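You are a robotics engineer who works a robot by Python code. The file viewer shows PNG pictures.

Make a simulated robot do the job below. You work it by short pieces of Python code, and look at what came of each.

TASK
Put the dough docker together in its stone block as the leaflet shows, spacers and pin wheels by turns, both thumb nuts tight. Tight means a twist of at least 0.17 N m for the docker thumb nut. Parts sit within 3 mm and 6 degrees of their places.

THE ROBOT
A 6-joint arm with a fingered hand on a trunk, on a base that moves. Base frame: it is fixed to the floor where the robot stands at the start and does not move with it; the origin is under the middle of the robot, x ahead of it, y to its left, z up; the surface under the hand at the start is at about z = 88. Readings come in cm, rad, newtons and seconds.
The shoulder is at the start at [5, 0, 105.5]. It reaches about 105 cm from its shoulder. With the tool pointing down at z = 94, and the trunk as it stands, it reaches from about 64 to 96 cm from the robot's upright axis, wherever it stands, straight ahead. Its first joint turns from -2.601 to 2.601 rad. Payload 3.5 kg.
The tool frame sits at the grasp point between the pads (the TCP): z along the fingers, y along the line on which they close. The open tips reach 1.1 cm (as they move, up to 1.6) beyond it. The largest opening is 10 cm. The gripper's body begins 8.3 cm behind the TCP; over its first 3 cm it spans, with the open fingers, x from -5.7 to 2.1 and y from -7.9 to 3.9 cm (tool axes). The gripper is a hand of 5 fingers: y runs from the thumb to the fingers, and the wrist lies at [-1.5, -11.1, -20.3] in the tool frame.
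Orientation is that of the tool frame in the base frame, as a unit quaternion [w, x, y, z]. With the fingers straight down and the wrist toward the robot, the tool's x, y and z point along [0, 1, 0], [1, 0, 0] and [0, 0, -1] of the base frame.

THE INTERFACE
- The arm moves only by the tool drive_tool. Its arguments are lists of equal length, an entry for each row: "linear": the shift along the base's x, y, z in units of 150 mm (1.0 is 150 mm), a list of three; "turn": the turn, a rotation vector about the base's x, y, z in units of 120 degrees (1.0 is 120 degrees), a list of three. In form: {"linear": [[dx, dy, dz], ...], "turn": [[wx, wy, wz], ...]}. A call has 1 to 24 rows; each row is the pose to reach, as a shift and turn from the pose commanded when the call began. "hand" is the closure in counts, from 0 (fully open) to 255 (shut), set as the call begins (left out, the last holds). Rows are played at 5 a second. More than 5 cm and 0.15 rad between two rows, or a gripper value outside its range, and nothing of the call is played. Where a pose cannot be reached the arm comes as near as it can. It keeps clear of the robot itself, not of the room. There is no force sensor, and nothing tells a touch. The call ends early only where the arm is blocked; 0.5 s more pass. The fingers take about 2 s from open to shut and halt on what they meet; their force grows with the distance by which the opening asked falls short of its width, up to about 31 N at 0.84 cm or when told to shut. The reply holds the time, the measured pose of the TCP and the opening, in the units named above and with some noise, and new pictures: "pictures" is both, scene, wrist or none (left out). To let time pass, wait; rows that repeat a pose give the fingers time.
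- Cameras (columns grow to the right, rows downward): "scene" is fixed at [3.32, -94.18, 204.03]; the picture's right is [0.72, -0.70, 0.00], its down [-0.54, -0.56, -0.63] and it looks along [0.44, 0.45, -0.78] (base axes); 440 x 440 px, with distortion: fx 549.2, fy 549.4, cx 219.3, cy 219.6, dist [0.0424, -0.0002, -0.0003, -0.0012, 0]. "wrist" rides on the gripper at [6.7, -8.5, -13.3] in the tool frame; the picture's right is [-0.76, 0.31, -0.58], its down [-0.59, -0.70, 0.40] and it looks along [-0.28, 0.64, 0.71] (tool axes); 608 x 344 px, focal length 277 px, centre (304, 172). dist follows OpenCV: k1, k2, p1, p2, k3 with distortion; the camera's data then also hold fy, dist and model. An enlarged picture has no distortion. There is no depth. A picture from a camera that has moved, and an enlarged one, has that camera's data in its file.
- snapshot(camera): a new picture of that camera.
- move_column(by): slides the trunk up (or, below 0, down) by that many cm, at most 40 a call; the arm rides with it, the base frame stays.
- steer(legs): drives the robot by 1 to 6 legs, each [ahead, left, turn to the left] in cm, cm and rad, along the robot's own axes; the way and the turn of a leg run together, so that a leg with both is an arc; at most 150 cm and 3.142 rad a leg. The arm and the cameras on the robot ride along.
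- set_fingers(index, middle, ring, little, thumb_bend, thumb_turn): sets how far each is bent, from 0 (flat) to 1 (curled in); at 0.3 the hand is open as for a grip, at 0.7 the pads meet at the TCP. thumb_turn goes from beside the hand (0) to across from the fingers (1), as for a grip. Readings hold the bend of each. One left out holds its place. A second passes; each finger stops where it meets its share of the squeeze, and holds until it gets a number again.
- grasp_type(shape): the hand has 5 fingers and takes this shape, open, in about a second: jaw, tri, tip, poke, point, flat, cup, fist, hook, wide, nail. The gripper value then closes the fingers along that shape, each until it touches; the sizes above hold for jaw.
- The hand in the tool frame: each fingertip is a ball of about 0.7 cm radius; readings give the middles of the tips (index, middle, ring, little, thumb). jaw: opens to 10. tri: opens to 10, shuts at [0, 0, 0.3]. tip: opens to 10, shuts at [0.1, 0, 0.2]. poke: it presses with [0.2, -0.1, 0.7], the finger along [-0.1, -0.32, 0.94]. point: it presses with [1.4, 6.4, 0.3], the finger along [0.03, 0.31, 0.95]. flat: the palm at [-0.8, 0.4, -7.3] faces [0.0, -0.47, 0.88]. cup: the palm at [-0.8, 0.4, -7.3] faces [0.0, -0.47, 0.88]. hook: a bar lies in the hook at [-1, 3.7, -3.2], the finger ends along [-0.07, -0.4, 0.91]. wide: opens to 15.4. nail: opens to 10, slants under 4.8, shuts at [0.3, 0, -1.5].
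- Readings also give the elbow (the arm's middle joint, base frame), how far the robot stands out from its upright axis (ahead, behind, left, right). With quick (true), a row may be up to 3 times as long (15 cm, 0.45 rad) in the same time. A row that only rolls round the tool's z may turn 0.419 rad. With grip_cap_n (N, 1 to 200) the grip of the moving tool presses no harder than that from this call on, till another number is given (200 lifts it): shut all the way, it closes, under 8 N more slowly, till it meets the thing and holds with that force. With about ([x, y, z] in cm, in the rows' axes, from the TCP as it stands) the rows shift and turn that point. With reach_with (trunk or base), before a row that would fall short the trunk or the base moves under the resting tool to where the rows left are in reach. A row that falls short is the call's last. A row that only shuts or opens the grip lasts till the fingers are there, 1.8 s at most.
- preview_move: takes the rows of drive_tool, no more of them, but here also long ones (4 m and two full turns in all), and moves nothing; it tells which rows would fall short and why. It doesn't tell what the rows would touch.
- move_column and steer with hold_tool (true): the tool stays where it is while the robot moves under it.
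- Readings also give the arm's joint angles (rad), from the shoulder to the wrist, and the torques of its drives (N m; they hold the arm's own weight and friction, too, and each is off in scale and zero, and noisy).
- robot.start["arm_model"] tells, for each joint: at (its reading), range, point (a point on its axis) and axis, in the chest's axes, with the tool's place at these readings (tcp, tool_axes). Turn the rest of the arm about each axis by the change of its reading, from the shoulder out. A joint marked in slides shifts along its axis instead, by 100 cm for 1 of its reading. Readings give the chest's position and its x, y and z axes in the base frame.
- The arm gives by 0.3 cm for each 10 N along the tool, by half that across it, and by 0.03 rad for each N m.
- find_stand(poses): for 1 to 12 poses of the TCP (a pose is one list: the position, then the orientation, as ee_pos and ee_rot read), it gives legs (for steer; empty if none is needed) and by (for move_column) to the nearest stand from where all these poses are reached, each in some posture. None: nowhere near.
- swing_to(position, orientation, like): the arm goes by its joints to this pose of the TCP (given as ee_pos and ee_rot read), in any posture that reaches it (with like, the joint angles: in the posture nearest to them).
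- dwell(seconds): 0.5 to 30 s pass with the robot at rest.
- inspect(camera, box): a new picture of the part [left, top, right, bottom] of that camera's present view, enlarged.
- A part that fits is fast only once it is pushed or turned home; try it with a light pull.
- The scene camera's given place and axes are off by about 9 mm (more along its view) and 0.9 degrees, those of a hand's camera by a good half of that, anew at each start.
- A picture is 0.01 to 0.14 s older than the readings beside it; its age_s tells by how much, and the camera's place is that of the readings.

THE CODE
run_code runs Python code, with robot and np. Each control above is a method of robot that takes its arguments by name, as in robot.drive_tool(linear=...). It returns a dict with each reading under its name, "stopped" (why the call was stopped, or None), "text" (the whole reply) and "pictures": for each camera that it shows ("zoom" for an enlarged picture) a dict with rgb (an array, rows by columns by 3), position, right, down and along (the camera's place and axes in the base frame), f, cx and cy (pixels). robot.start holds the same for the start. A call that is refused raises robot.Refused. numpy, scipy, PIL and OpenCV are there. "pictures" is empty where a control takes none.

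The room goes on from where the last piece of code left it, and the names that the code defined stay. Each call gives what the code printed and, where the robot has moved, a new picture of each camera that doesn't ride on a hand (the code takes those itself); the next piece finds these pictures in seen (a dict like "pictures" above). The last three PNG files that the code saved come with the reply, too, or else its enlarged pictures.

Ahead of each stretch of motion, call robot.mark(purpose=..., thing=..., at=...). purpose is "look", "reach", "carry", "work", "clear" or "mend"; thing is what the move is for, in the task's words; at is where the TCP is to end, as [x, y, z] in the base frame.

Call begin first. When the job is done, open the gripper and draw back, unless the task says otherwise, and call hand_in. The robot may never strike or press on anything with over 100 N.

Request:
begin()

```text
The code runs in /workdir/runs/start0.
clock: 0.0
ee_pos: [73.08, -13.38, 116.05]
ee_rot: [-0.001, 0.707, 0.708, 0.0]
gripper_width: 9.99
shape: jaw
bend: [0.3, 0.3, 0.3, 0.3, 0.3, 0.98]
fingertips: [[0.65, 5.48, 0.02], [-1.19, 5.72, 0.39], [-2.86, 5.66, 0.02], [-4.28, 5.31, -2.05], [-0.08, -5.83, 0.28]]
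joint angles: [0.258, 2.054, 0.0, 0.185, 0.155, -1.426, -0.23]
joint torques: [-0.01, 15.06, -0.49, 10.02, 0.68, 0.56, -0.1]
elbow: [53.55, -12.69, 131.85]
trunk travel left (down, up): [-55.0, 16.0]
robot x, y, heading: [0.25, 0.12, -0.002]
stands out: [80.2, 31.0, 31.0, 31.0]
chest position: [0.08, 0.03, 105.42]
chest axes: [[1.0, 0.0, -0.0008], [0.0, 1.0, -0.0003], [0.0008, 0.0003, 1.0]]
at 0 s; pictures: scene
```

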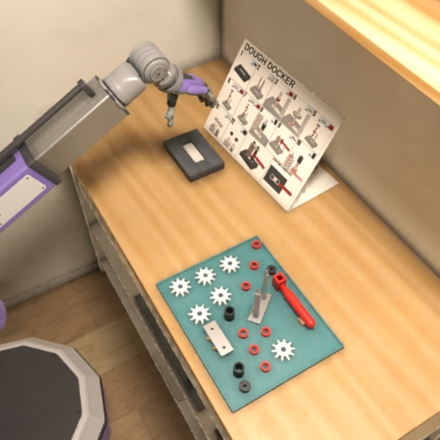

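```python
from PIL import Image
import cv2, json
def save(p,name,scale=1):
    im=Image.fromarray(p['rgb'])
    if scale!=1: im=im.resize((int(im.width*scale),int(im.height*scale)),Image.LANCZOS)
    im.save(name)
r=robot.inspect(camera='scene',box=[200,35,350,215]); print(r['text']); p=r['pictures']['zoom']; print(p['rgb'].shape); save(p,'a.png')
r=robot.inspect(camera='scene',box=[150,230,350,420]); save(r['pictures']['zoom'],'b.png')
r=robot.snapshot(camera='wrist'); save(r['pictures']['wrist'],'c.png',2)
print({k:v for k,v in robot.start.items() if k not in('pictures','text')})
print({k:v for k,v in r['pictures']['wrist'].items() if k!='rgb'})
```

```text
2.46 times; it has an f, cx and cy of its own
(440, 440, 3)
{'stopped': None, 'clock': 0.0, 'ee_pos': [73.08, -13.38, 116.05], 'ee_rot': [-0.001, 0.707, 0.708, 0.0], 'gripper_width': 9.99, 'shape': 'jaw', 'bend': [0.3, 0.3, 0.3, 0.3, 0.3, 0.98], 'fingertips': [[0.65, 5.48, 0.02], [-1.19, 5.72, 0.39], [-2.86, 5.66, 0.02], [-4.28, 5.31, -2.05], [-0.08, -5.83, 0.28]], 'joint angles': [0.258, 2.054, 0.0, 0.185, 0.155, -1.426, -0.23], 'joint torques': [-0.01, 15.06, -0.49, 10.02, 0.68, 0.56, -0.1], 'elbow': [53.55, -12.69, 131.85], 'trunk travel left (down, up)': [-55.0, 16.0], 'robot x, y, heading': [0.25, 0.12, -0.002], 'stands out': [80.2, 31.0, 31.0, 31.0], 'chest position': [0.08, 0.03, 105.42], 'chest axes': [[1.0, 0.0, -0.0008], [0.0, 1.0, -0.0003], [0.0008, 0.0003, 1.0]], 'arm_model': {'at': [0.25761, 2.0546, 0.0, 0.18483, 0.15551, -1.42663, -0.23003], 'range': [[-2.56563, 2.56563], [0.66323, 2.40855], [0.0, 0.0], [0.0, 0.33161], [-2.86234, 2.86234], [-2.00713, 2.00713], [-3.00197, 3.00197]], 'point': [[4.93, -0.03, -12.96], [4.91, -0.03, 0.04], [35.72, -8.16, 16.81], [53.24, -12.78, 26.35], [53.24, -12.78, 26.35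], [61.8, -15.04, 31.01], [65.72, -15.04, 25.82]], 'axis': [[0.0008, 0.0003, -1.0], [-0.2548, -0.967, -0.0005], [0.0, 0.0, 0.0], [0.8556, -0.2257, 0.4658], [0.8556, -0.2257, 0.4658], [-0.182, -0.9736, -0.1375], [0.6024, 0.0001, -0.7982]], 'slides': [False, False, False, True, False, False, False], 'tcp': [72.94, -13.54, 10.72], 'tool_axes': [[0.0001, 1.0, 0.0002], [1.0, -0.0001, 0.0008], [0.0008, 0.0002, -1.0]]}}
{'position': array([ 64.56,  -6.87, 129.16]), 'right': array([ 0.3069, -0.7565,  0.5773]), 'down': array([-0.7028, -0.5892, -0.3986]), 'along': array([ 0.6418, -0.2834, -0.7126]), 'f': 277.2, 'cx': 304.0, 'cy': 172.0, 'age_s': 0.047}
at 0 s; pictures: a.png, b.png, c.png
```

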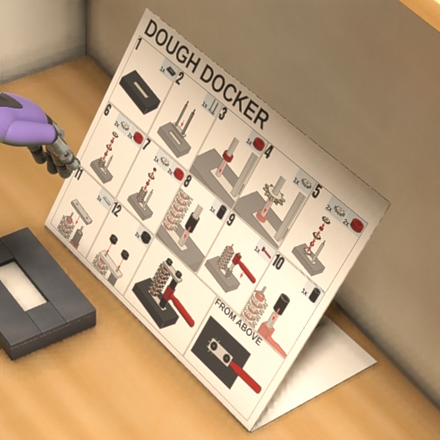

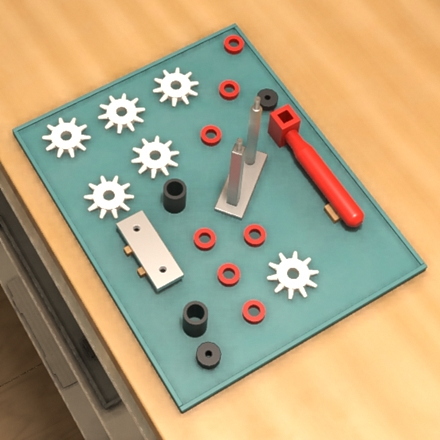

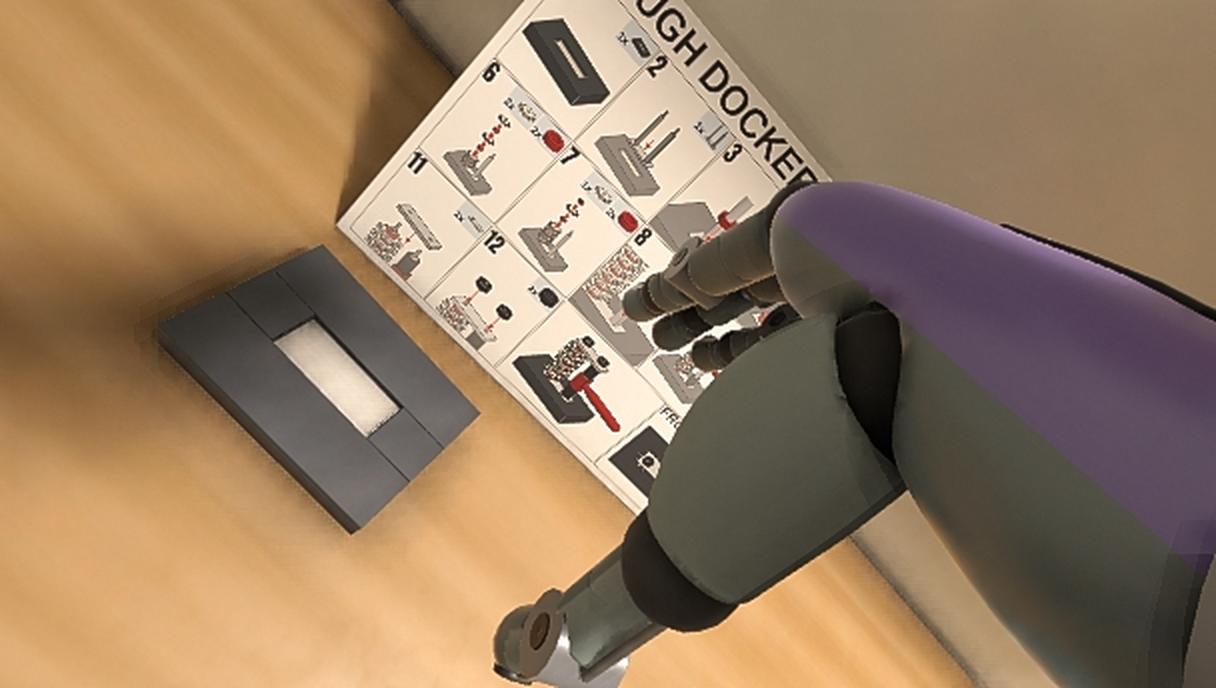

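```python
def zoom(cam,box,name=None,scale=2):
    p=robot.inspect(camera=cam,box=box)['pictures']['zoom']
    if name: save(p,name,scale)
    return p
zoom('scene',[205,45,285,125],'a.png',2.2)
zoom('scene',[260,80,340,160],'b.png',2.2)
zoom('scene',[230,125,315,210],'c.png',2.2)
```

```text
at 0 s; pictures: a.png, b.png, c.png
```

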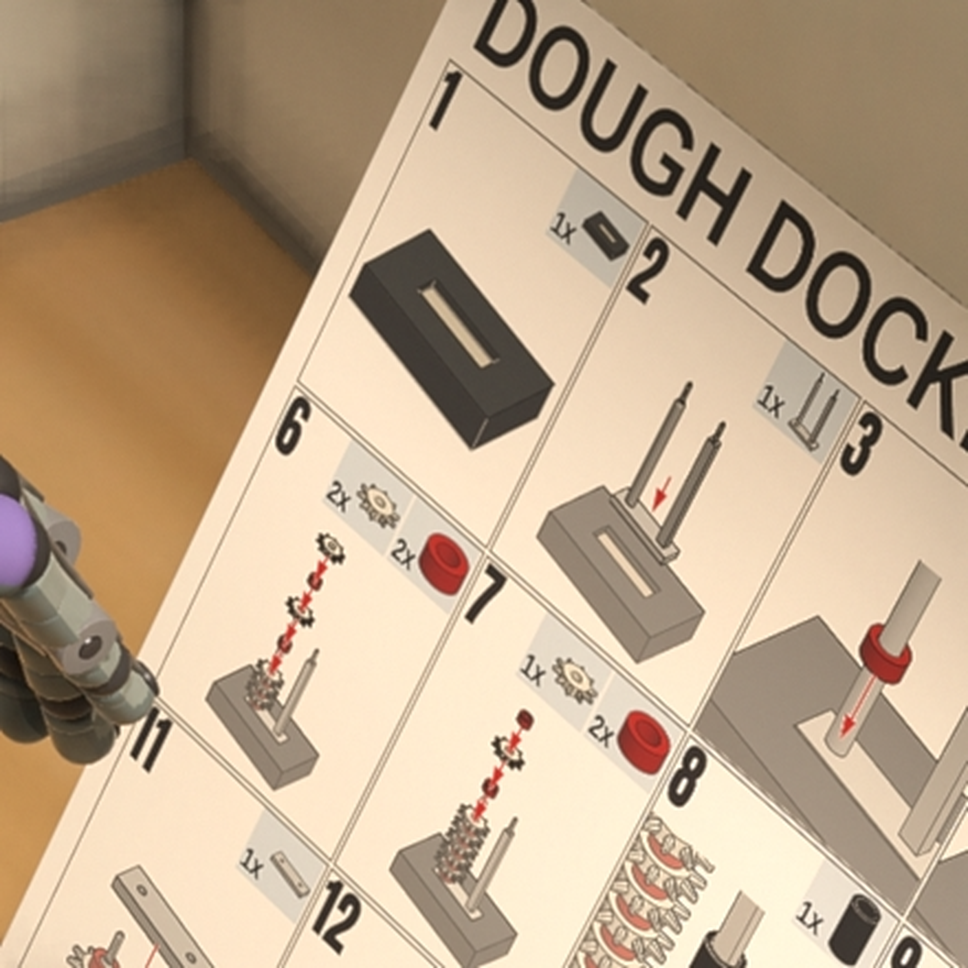

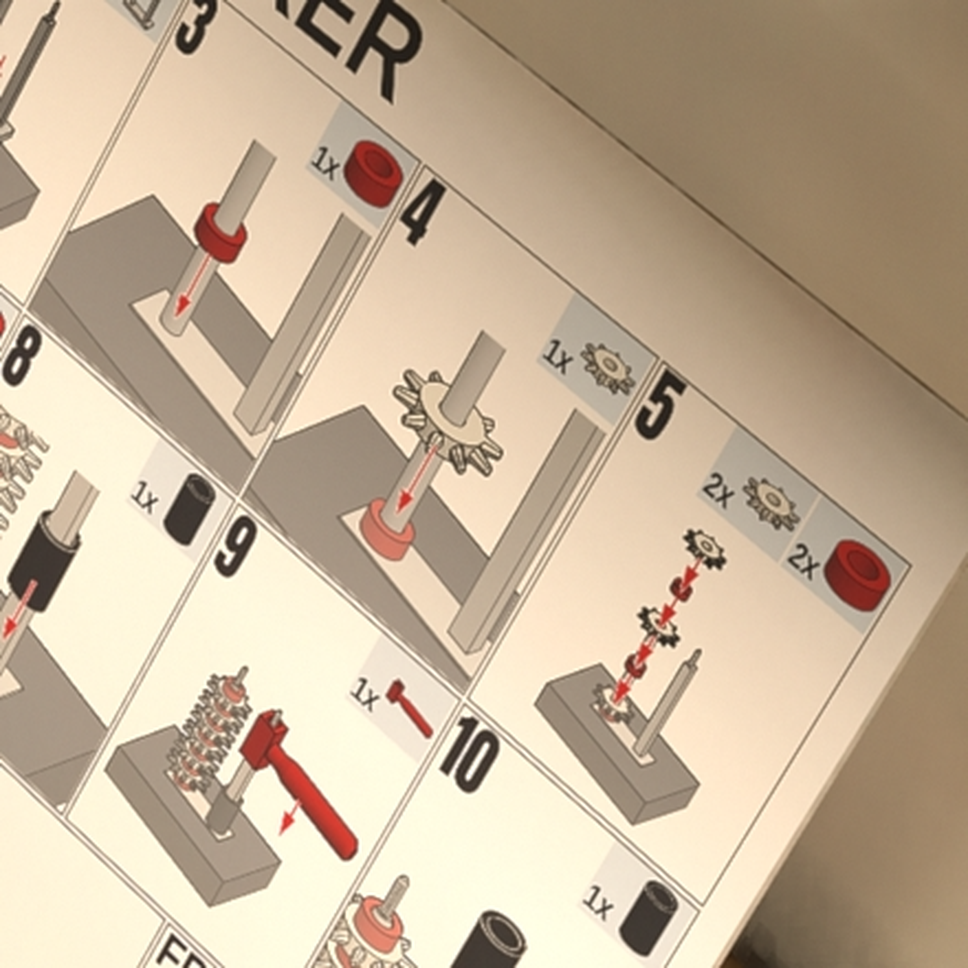

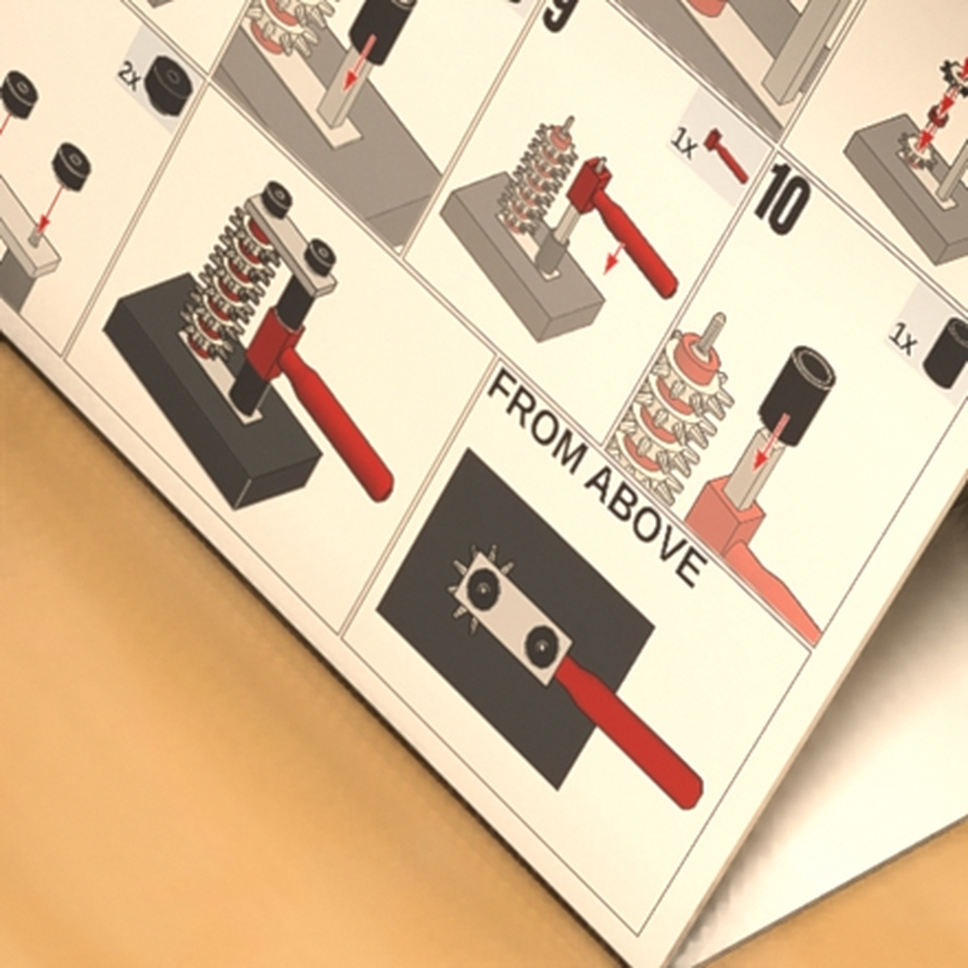

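```python
p=zoom('wrist',[230,0,420,130],'a.png',2); print(p['rgb'].shape)
zoom('wrist',[165,60,340,190],'b.png',2)
zoom('wrist',[235,110,390,260],'c.png',2)
```

```text
(344, 608, 3)
at 0 s; pictures: a.png, b.png, c.png
```

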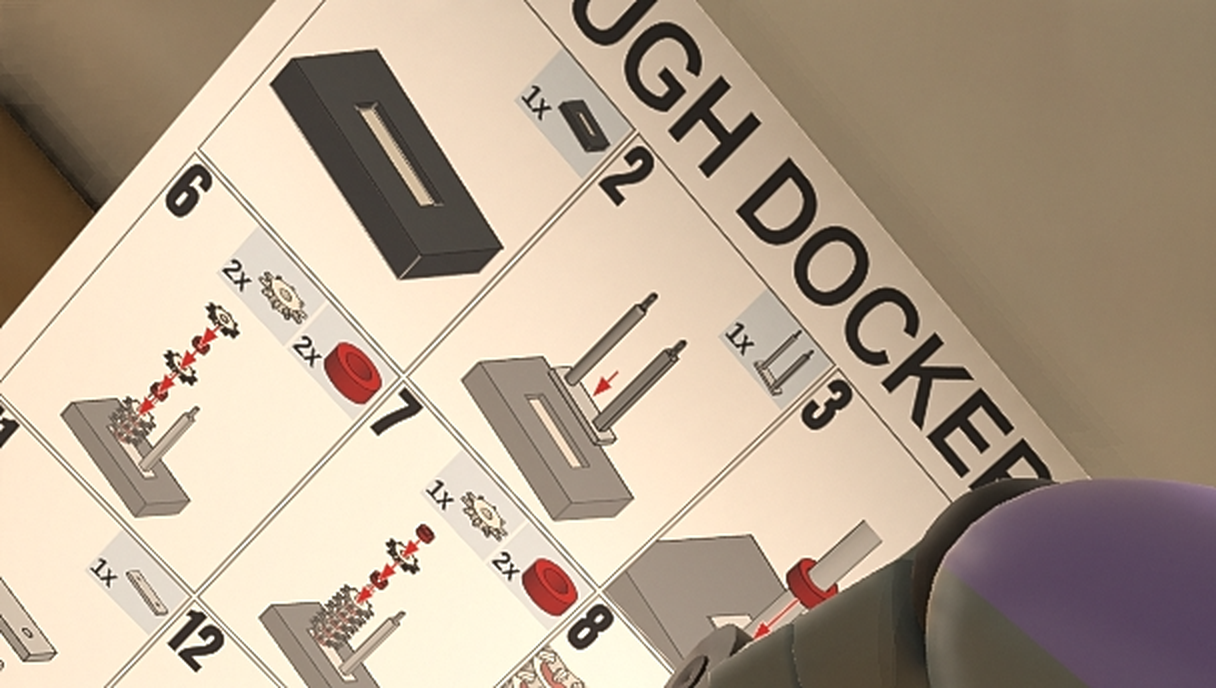

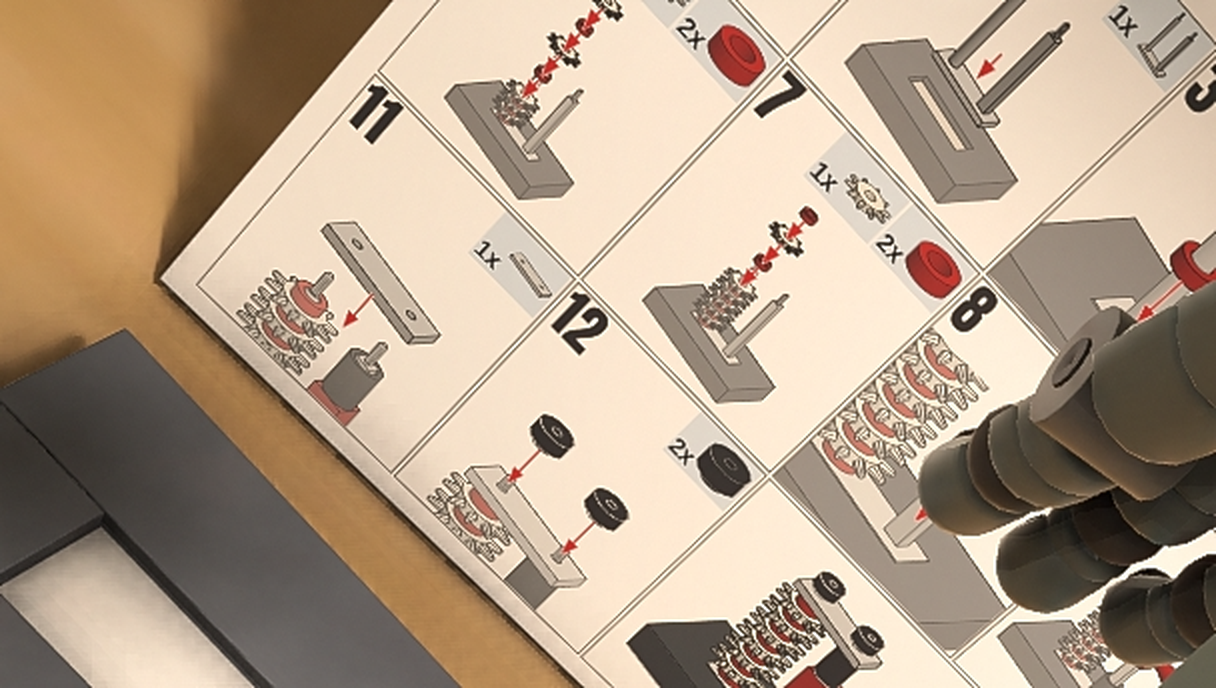

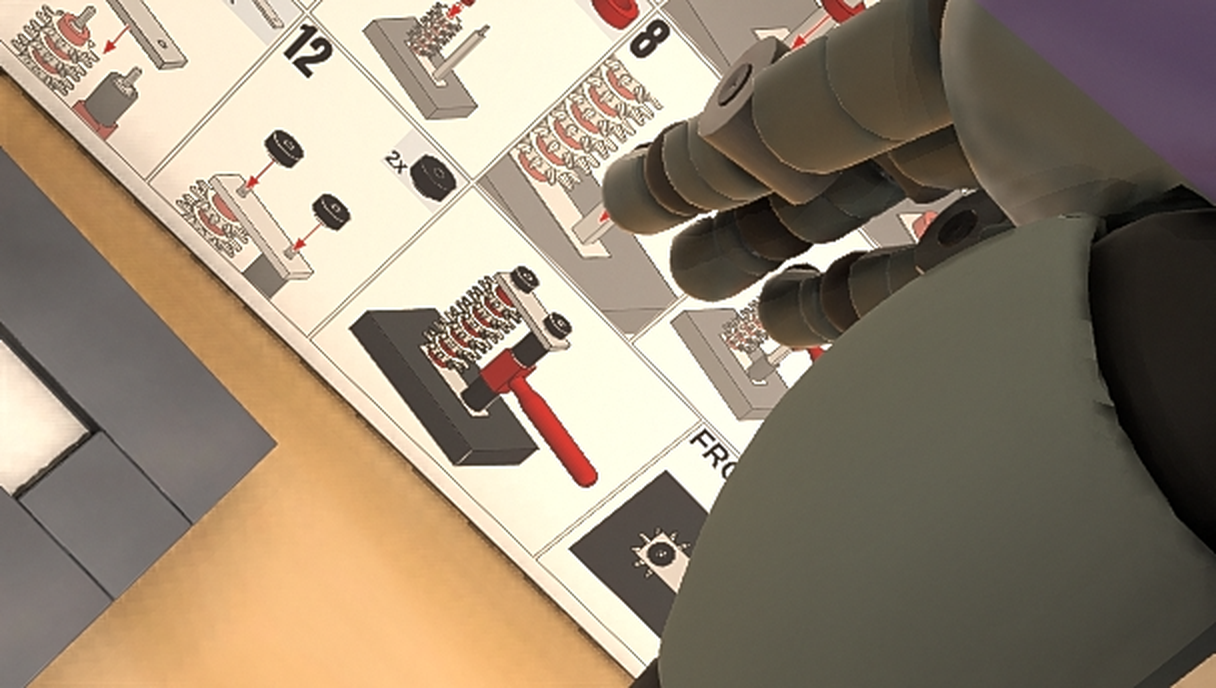

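```python
Z={}
Z['a']=zoom('scene',[235,255,315,335],'a.png',2.2)
Z['b']=zoom('scene',[195,300,295,400],'b.png',2.2)
Z['c']=zoom('scene',[160,235,270,345],'c.png',2.2)
print({k:v for k,v in Z['a'].items() if k!='rgb'})
print({k:v for k,v in robot.start['pictures']['scene'].items() if k!='rgb'})
```

```text
{'position': array([  3.32, -94.18, 204.03]), 'right': array([ 0.7165, -0.6976,  0.    ]), 'down': array([-0.5432, -0.558 , -0.6274]), 'along': array([ 0.4376,  0.4495, -0.7787]), 'f': 3023.6, 'cx': -86.7, 'cy': -194.6, 'age_s': 0.08}
{'position': array([  3.32, -94.18, 204.03]), 'right': array([ 0.7165, -0.6976,  0.    ]), 'down': array([-0.5432, -0.558 , -0.6274]), 'along': array([ 0.4376,  0.4495, -0.7787]), 'f': 549.2, 'cx': 219.3, 'cy': 219.6, 'fy': 549.4, 'dist': array([ 0.0424, -0.0002, -0.0003, -0.0012,  0.    ]), 'model': 'radial', 'age_s': 0.08}
at 0 s; pictures: a.png, b.png, c.png
```

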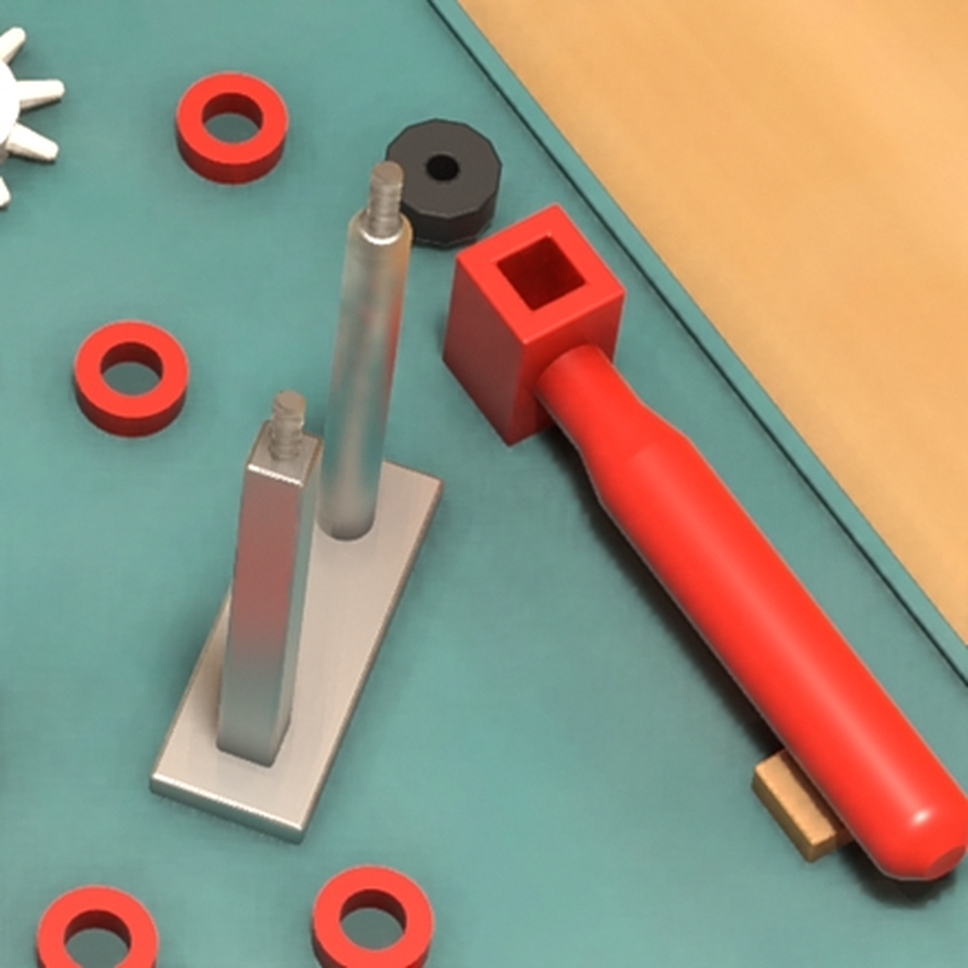

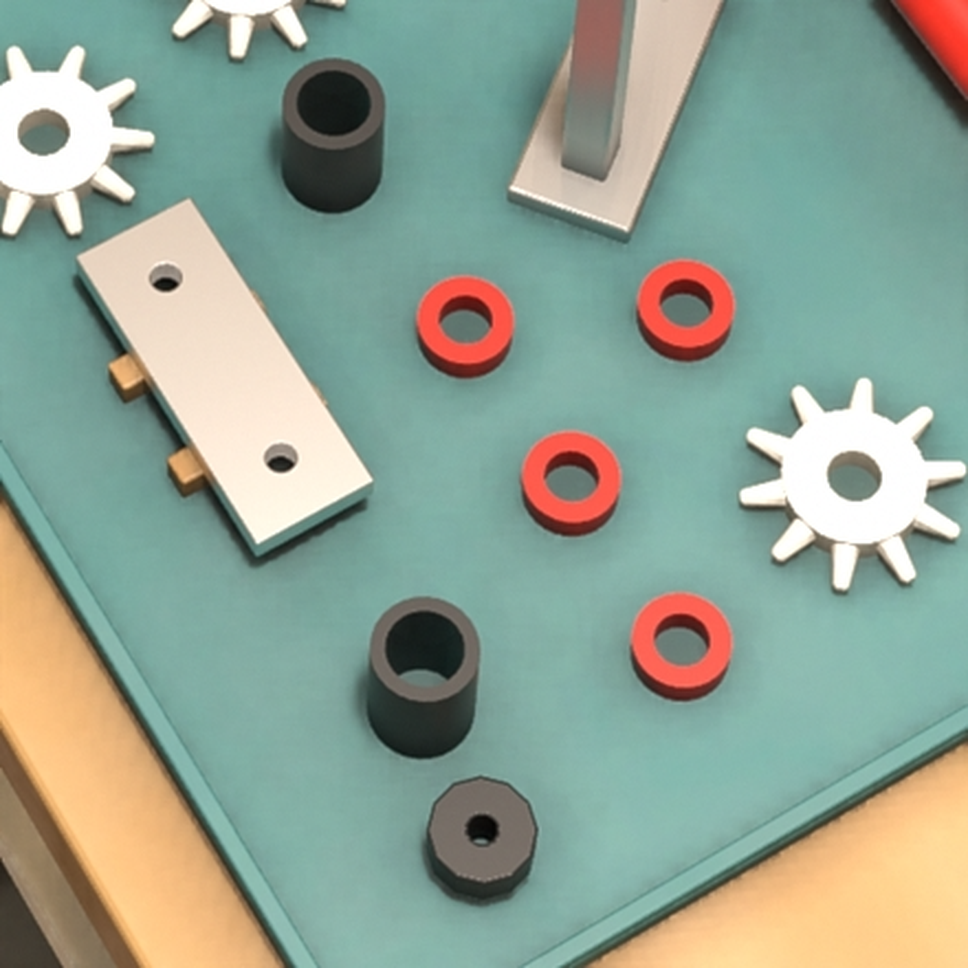

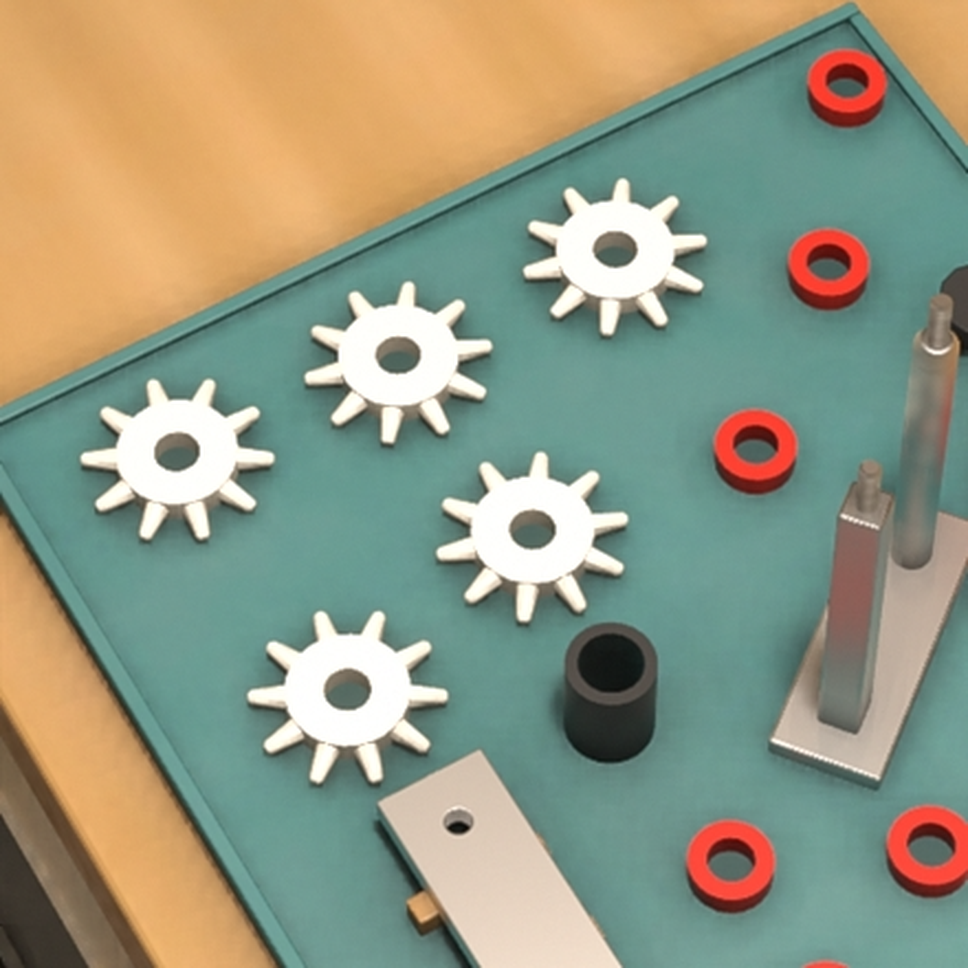

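```python
def ray(p,u,v):
    x=(u-p['cx'])/p['f']; y=(v-p['cy'])/p.get('fy',p['f'])
    if 'dist' in p:
        K=np.array([[p['f'],0,p['cx']],[0,p['fy'],p['cy']],[0,0,1]])
        x,y=cv2.undistortPoints(np.array([[[u,v]]],float),K,np.array(p['dist']))[0,0]
    d=x*np.array(p['right'])+y*np.array(p['down'])+np.array(p['along'])
    return np.array(p['position'],float),d/np.linalg.norm(d)
def hit(p,u,v,z,s=1):
    if s!=1: u=(u+.5)/s-.5; v=(v+.5)/s-.5
    o,d=ray(p,u,v); return o+d*(z-o[2])/d[2]
def proj(p,X):
    d=np.array(X,float)-np.array(p['position']); 
    x=d@p['right']; y=d@p['down']; z=d@p['along']
    return np.stack([p['cx']+p['f']*x/z,p['cy']+p['f']*y/z],-1)
np.set_printoptions(precision=2,suppress=True,linewidth=150)
s=2.2
for n,k,u,v,z in [('sp1','c',846,80,89.2),('sp2','a',232,117,89.2),('sp3','a',131,368,89.2),('sp4','b',465,319,89.2),('sp5','b',686,303,89.2),('sp6','b',571,476,89.2),('sp7','b',681,638,89.2),
 ('w1','c',177,451,89),('w2','c',397,354,89),('w3','c',615,248,89),('w4','c',532,528,89),('w5','c',347,688,89),('w6','b',853,475,89),
 ('sl1','b',333,103,91.5),('sl2','b',424,648,91.5),('n1','a',443,167,89.6),('n2','b',482,829,89.6),('ph1','b',165,277,89.8),('ph2','b',281,458,89.8),
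 ('pc1','b',190,199,89.8),('pc2','b',77,260,89.8),('pc3','b',254,546,89.8),('pc4','b',373,482,89.8),
 ('fc1','a',151,777,89),('fc2','a',301,831,89),('fc3','a',443,481,89),('hh','a',541,274,92),('hend','a',940,850,90.2),
 ('sp3L','a',75,368,89.2),('sp3R','a',188,368,89.2),('sp3l','a',100,368,89.2),('sp3r','a',163,368,89.2),('w1L','c',82,458,88.7),('w1R','c',274,458,88.7),('w1hubL','c',117,452,89),('w1hubR','c',238,452,89),('w1l','c',154,451,89),('w1r','c',200,451,89),
 ('sl2L','b',370,648,91.5),('sl2R','b',479,648,91.5),('sl2l','b',385,648,91.5),('sl2r','b',464,648,91.5),('n2L','b',428,829,89.6),('n2R','b',538,829,89.6)]:
    print(n,hit(Z[k],u,v,z,s))
S0=robot.start['pictures']['scene']
for uv in [(156,284),(258,236),(344,347),(234,412),(164,143),(195,128),(225,163),(192,177),(204,127),(289,210),(339,182),(245,39),(344,118),(72,165),(232,438),(222,58)]: print(uv,hit(S0,*uv,88))
Z['d']=zoom('scene',[155,115,235,195],'a.png',2.2)
Z['w']=zoom('wrist',[60,110,260,280],'b.png',2)
Z['w2']=zoom('wrist',[120,150,220,230],'c.png',2)
```

```text
sp1 [ 69.03 -40.36  89.2 ]
sp2 [ 64.   -44.44  89.2 ]
sp3 [ 58.09 -47.23  89.2 ]
sp4 [ 48.47 -55.62  89.2 ]
sp5 [ 52.55 -59.    89.2 ]
sp6 [ 47.36 -60.15  89.2 ]
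sp7 [ 46.26 -64.65  89.2 ]
w1 [ 46.49 -36.07  89.  ]
w2 [ 53.08 -38.01  89.  ]
w3 [ 60.04 -39.74  89.  ]
w4 [ 51.84 -44.74  89.  ]
w5 [ 44.8  -44.83  89.  ]
w6 [ 52.17 -64.67  89.  ]
sl1 [ 49.39 -50.2   91.5 ]
sl2 [ 41.11 -61.4   91.5 ]
n1 [ 66.  -48.5  89.6]
n2 [ 39.64 -64.72  89.6 ]
ph1 [ 43.92 -50.07  89.8 ]
ph2 [ 42.63 -55.32  89.8 ]
pc1 [ 45.78 -48.99  89.8 ]
pc2 [ 42.73 -48.29  89.8 ]
pc3 [ 40.65 -56.45  89.8 ]
pc4 [ 43.73 -57.23  89.8 ]
fc1 [ 51.79 -53.87  89.  ]
fc2 [ 53.02 -56.7   89.  ]
fc3 [ 60.76 -53.34  89.  ]
hh [ 64.19 -52.55  92.  ]
hend [ 60.92 -65.85  90.2 ]
sp3L [ 57.28 -46.44  89.2 ]
sp3R [ 58.92 -48.03  89.2 ]
sp3l [ 57.64 -46.79  89.2 ]
sp3r [ 58.56 -47.68  89.2 ]
w1L [ 44.55 -34.24  88.7 ]
w1R [ 48.39 -37.98  88.7 ]
w1hubL [ 45.27 -34.93  89.  ]
w1hubR [ 47.68 -37.28  89.  ]
w1l [ 46.03 -35.62  89.  ]
w1r [ 46.95 -36.52  89.  ]
sl2L [ 40.24 -60.56  91.5 ]
sl2R [ 41.99 -62.26  91.5 ]
sl2l [ 40.48 -60.79  91.5 ]
sl2r [ 41.75 -62.02  91.5 ]
n2L [ 38.78 -63.89  89.6 ]
n2R [ 40.53 -65.59  89.6 ]
(156, 284) [ 43.02 -30.94  88.  ]
(258, 236) [ 71.98 -38.35  88.  ]
(344, 347) [ 62.9  -73.74  88.  ]
(234, 412) [ 34.44 -66.69  88.  ]
(164, 143) [77.37  6.06 88.  ]
(195, 128) [88.74  4.46 88.  ]
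(225, 163) [ 84.72 -12.98  88.  ]
(192, 177) [ 73.9  -10.36  88.  ]
(204, 127) [91.08  2.83 88.  ]
(289, 210) [ 84.63 -38.15  88.  ]
(339, 182) [102.76 -41.23  88.  ]
(245, 39) [134.59  27.11  88.  ]
(344, 118) [125.81 -25.17  88.  ]
(72, 165) [51.9 17.7 88. ]
(232, 438) [ 30.4  -70.12  88.  ]
(222, 58) [120.42  24.7   88.  ]
at 0 s; pictures: a.png, b.png, c.png
```

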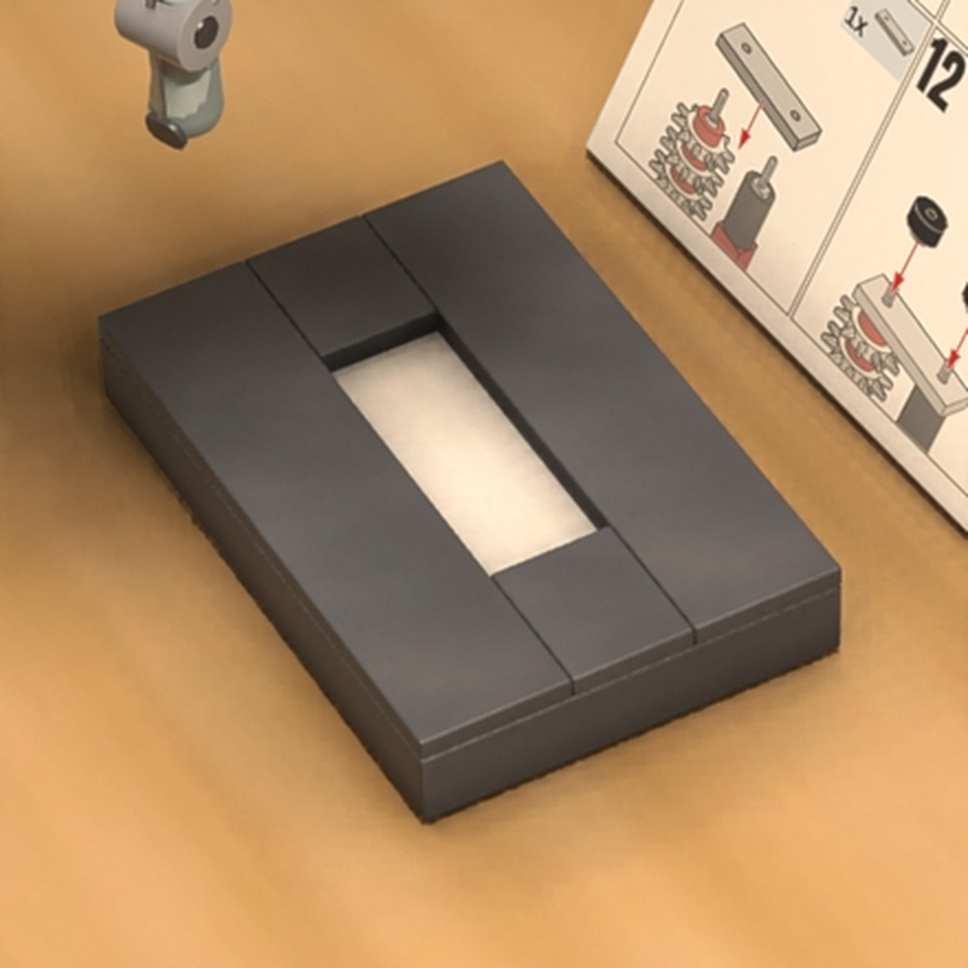

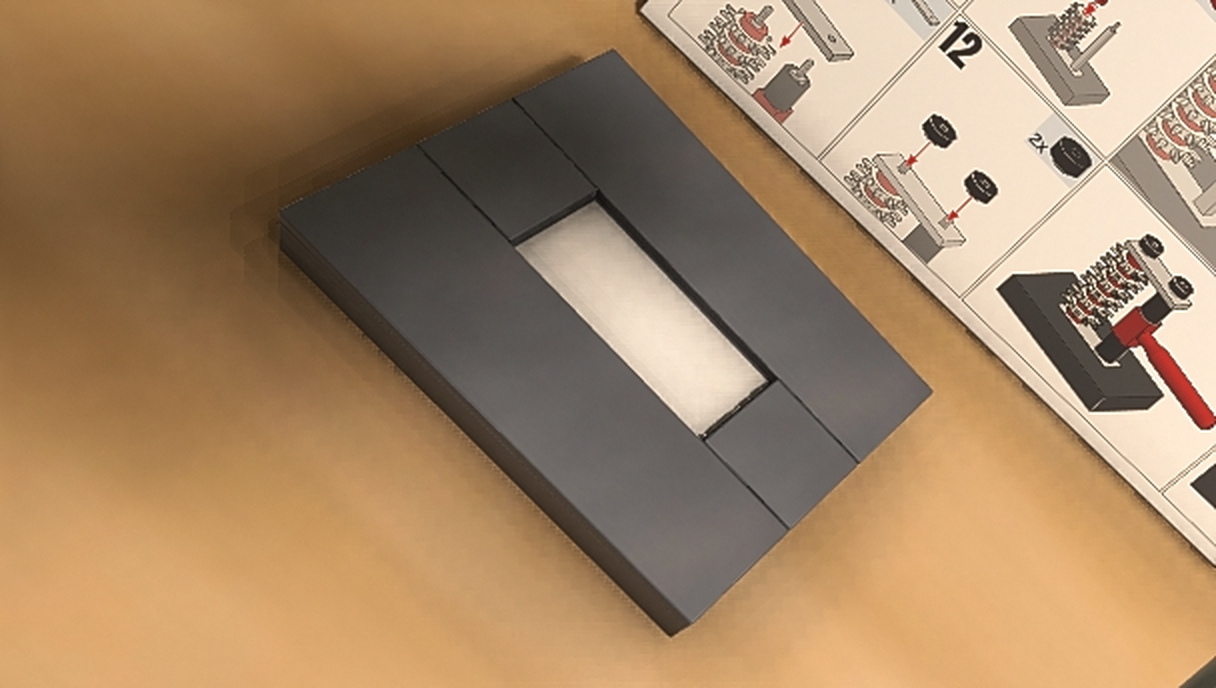

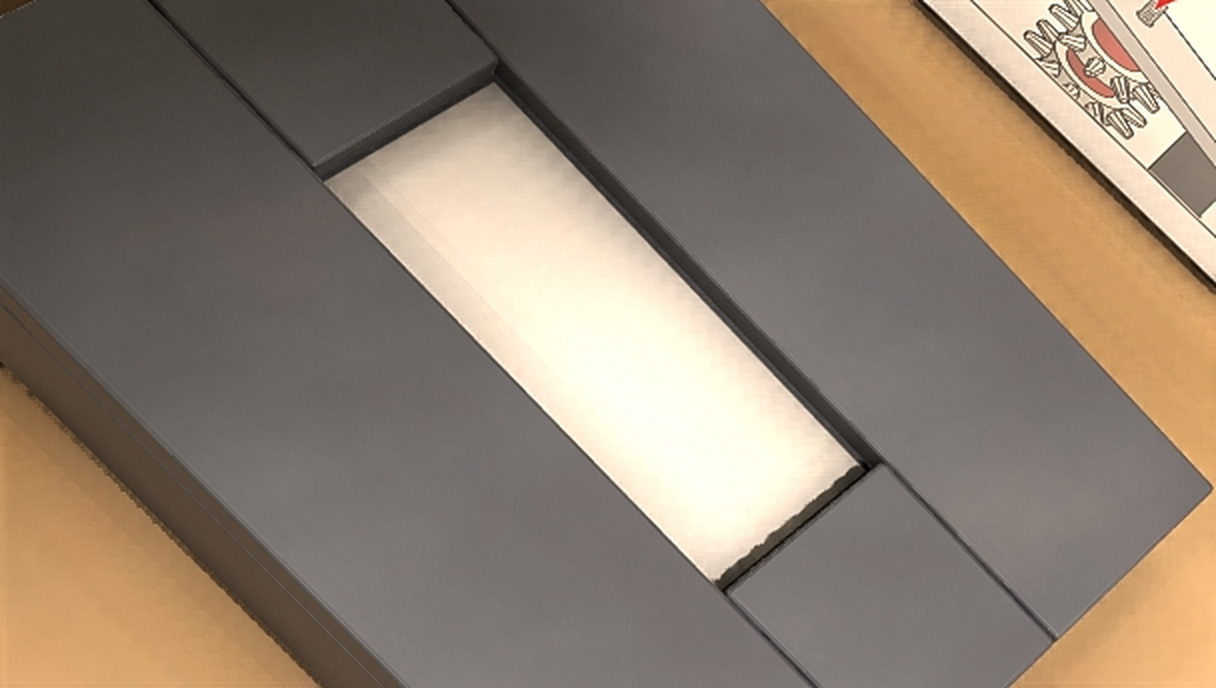

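```python
import time
from scipy.spatial.transform import Rotation as Rot
r=robot.snapshot(camera='wrist'); print(r.keys()); print(r['text'])
P=[];A=[]
t=time.time()
for i in range(12):
    p=robot.snapshot(camera='wrist')['pictures']['wrist']; P.append(p['position']); A.append(np.r_[p['right'],p['along']])
print(time.time()-t)
np.set_printoptions(precision=4)
print(np.array(P)); print(np.array(A))
np.set_printoptions(precision=2)
def tri(obs):
    A=np.zeros((3,3)); b=np.zeros(3); R=[]
    for p,u,v,s in obs:
        o,d=ray(p,(u+.5)/s-.5,(v+.5)/s-.5); M=np.eye(3)-np.outer(d,d); A+=M; b+=M@o; R.append((M,o))
    X=np.linalg.solve(A,b); return X,[round(float(np.linalg.norm(M@(X-o))),2) for M,o in R]
for a,b in [((99,318),(279,211)),((501,161),(613,49)),((841,569),(932,391)),((421,745),(692,622)),((427,823),(671,636)),((587,155),(639,8))]:
    print(tri([(Z['d'],*a,2.2),(Z['w'],*b,2)]), hit(Z['d'],*a,90.5,2.2), hit(Z['w'],*b,90.5,2))
```

```text
dict_keys(['stopped', 'text', 'taken', 'pictures'])
taken
3.320608615875244
[[ 64.56  -6.87 129.16]
 [ 64.56  -6.87 129.16]
 [ 64.56  -6.87 129.16]
 [ 64.56  -6.87 129.16]
 [ 64.56  -6.87 129.16]
 [ 64.56  -6.87 129.16]
 [ 64.56  -6.87 129.16]
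 [ 64.56  -6.87 129.16]
 [ 64.56  -6.87 129.16]
 [ 64.56  -6.87 129.16]
 [ 64.56  -6.87 129.16]
 [ 64.56  -6.87 129.16]]
[[ 0.3069 -0.7565  0.5773  0.6418 -0.2834 -0.7126]
 [ 0.3069 -0.7565  0.5773  0.6418 -0.2834 -0.7126]
 [ 0.3069 -0.7565  0.5773  0.6418 -0.2834 -0.7126]
 [ 0.3069 -0.7565  0.5773  0.6418 -0.2834 -0.7126]
 [ 0.3069 -0.7565  0.5773  0.6418 -0.2834 -0.7126]
 [ 0.3069 -0.7565  0.5773  0.6418 -0.2834 -0.7126]
 [ 0.3069 -0.7565  0.5773  0.6418 -0.2834 -0.7126]
 [ 0.3069 -0.7565  0.5773  0.6418 -0.2834 -0.7126]
 [ 0.3069 -0.7565  0.5773  0.6418 -0.2834 -0.7126]
 [ 0.3069 -0.7565  0.5773  0.6418 -0.2834 -0.7126]
 [ 0.3069 -0.7565  0.5773  0.6418 -0.2834 -0.7126]
 [ 0.3069 -0.7565  0.5773  0.6418 -0.2834 -0.7126]]
(array([77.96,  5.61, 89.11]), [0.98, 0.98]) [76.1   4.67 90.5 ] [78.39  4.82 90.5 ]
(array([87.99,  1.75, 91.17]), [1.09, 1.09]) [87.14  1.97 90.5 ] [89.71  1.9  90.5 ]
(array([ 84.12, -14.39,  90.84]), [1.01, 1.01]) [ 83.14 -14.35  90.5 ] [ 85.43 -14.72  90.5 ]
(array([ 73.32, -11.49,  90.1 ]), [0.97, 0.97]) [ 72.05 -11.61  90.5 ] [ 74.15 -11.83  90.5 ]
(array([ 73.33, -11.51,  87.36]), [0.96, 0.96]) [ 70.48 -13.54  90.5 ] [ 73.51 -11.53  90.5 ]
(array([91.8 ,  2.72, 88.56]), [1.19, 1.19]) [88.86  0.61 90.5 ] [91.88  2.34 90.5 ]
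at 0 s; pictures: none, as the robot has not moved
```

```python
def height(p,b,t,zb,s):
    B=hit(p,*b,zb,s); o,d=ray(p,(t[0]+.5)/s-.5,(t[1]+.5)/s-.5)
    k=((B-o)[:2]@d[:2])/(d[:2]@d[:2]); X=o+k*d
    return round(X[2]-zb,2), np.round(np.linalg.norm((X-B)[:2]),2),B
print('axle',height(Z['a'],(347,518),(380,226),88.9,2.2),height(Z['a'],(347,518),(387,174),88.9,2.2))
print('sq',height(Z['a'],(273,766),(302,485),88.9,2.2))
print('plate',height(Z['a'],(300,843),(301,828),88.3,2.2))
print('spacer',height(Z['a'],(128,436),(131,415),88.3,2.2))
print('sleeve',height(Z['b'],(421,757),(424,700),88.3,2.2),height(Z['b'],(332,211),(334,151),88.3,2.2))
print('nut',height(Z['b'],(480,902),(481,880),88.3,2.2))
print('hub',height(Z['a'],(509,444),(524,345),88.3,2.2))
print('blk',height(Z['d'],(427,823),(421,745),88,2.2))
for uv in [(457,256),(555,205),(625,291),(524,345),(497,265),(548,236),(586,281),(533,312)]: print(hit(Z['a'],*uv,91.9,2.2))
for uv in [(247,467),(302,485),(322,437),(268,420)]: print(hit(Z['a'],*uv,98.5,2.2))
Z['e']=zoom('scene',[210,305,250,345],'a.png',2)
Z['f']=zoom('scene',[250,258,290,298],'b.png',2)
Z['g']=zoom('scene',[155,85,225,135],'c.png',2)
```

```text
axle (np.float64(10.56), np.float64(0.05), array([ 58.8 , -52.55,  88.9 ])) (np.float64(12.31), np.float64(0.03), array([ 58.8 , -52.55,  88.9 ]))
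sq (np.float64(10.47), np.float64(0.04), array([ 53.7 , -55.32,  88.9 ]))
plate (np.float64(0.6), np.float64(0.02), array([ 53.12, -56.63,  88.3 ]))
spacer (np.float64(0.81), np.float64(0.03), array([ 57.32, -47.94,  88.3 ]))
sleeve (np.float64(3.14), np.float64(0.02), array([ 40.27, -62.25,  88.3 ])) (np.float64(2.96), np.float64(0.01), array([ 48.59, -51.04,  88.3 ]))
nut (np.float64(1.26), np.float64(0.02), array([ 38.81, -65.53,  88.3 ]))
hub (np.float64(3.72), np.float64(0.01), array([ 62.7 , -53.44,  88.3 ]))
blk (np.float64(2.68), np.float64(0.03), array([ 71.96, -11.76,  88.  ]))
[ 63.36 -51.05  91.9 ]
[ 65.68 -51.61  91.9 ]
[ 65.15 -53.94  91.9 ]
[ 62.76 -53.39  91.9 ]
[ 63.78 -51.75  91.9 ]
[ 65.02 -52.    91.9 ]
[ 64.77 -53.25  91.9 ]
[ 63.47 -53.    91.9 ]
[ 53.65 -54.    98.5 ]
[ 54.1  -54.97  98.5 ]
[ 55.11 -54.52  98.5 ]
[ 54.66 -53.58  98.5 ]
at 0 s; pictures: a.png, b.png, c.png
```

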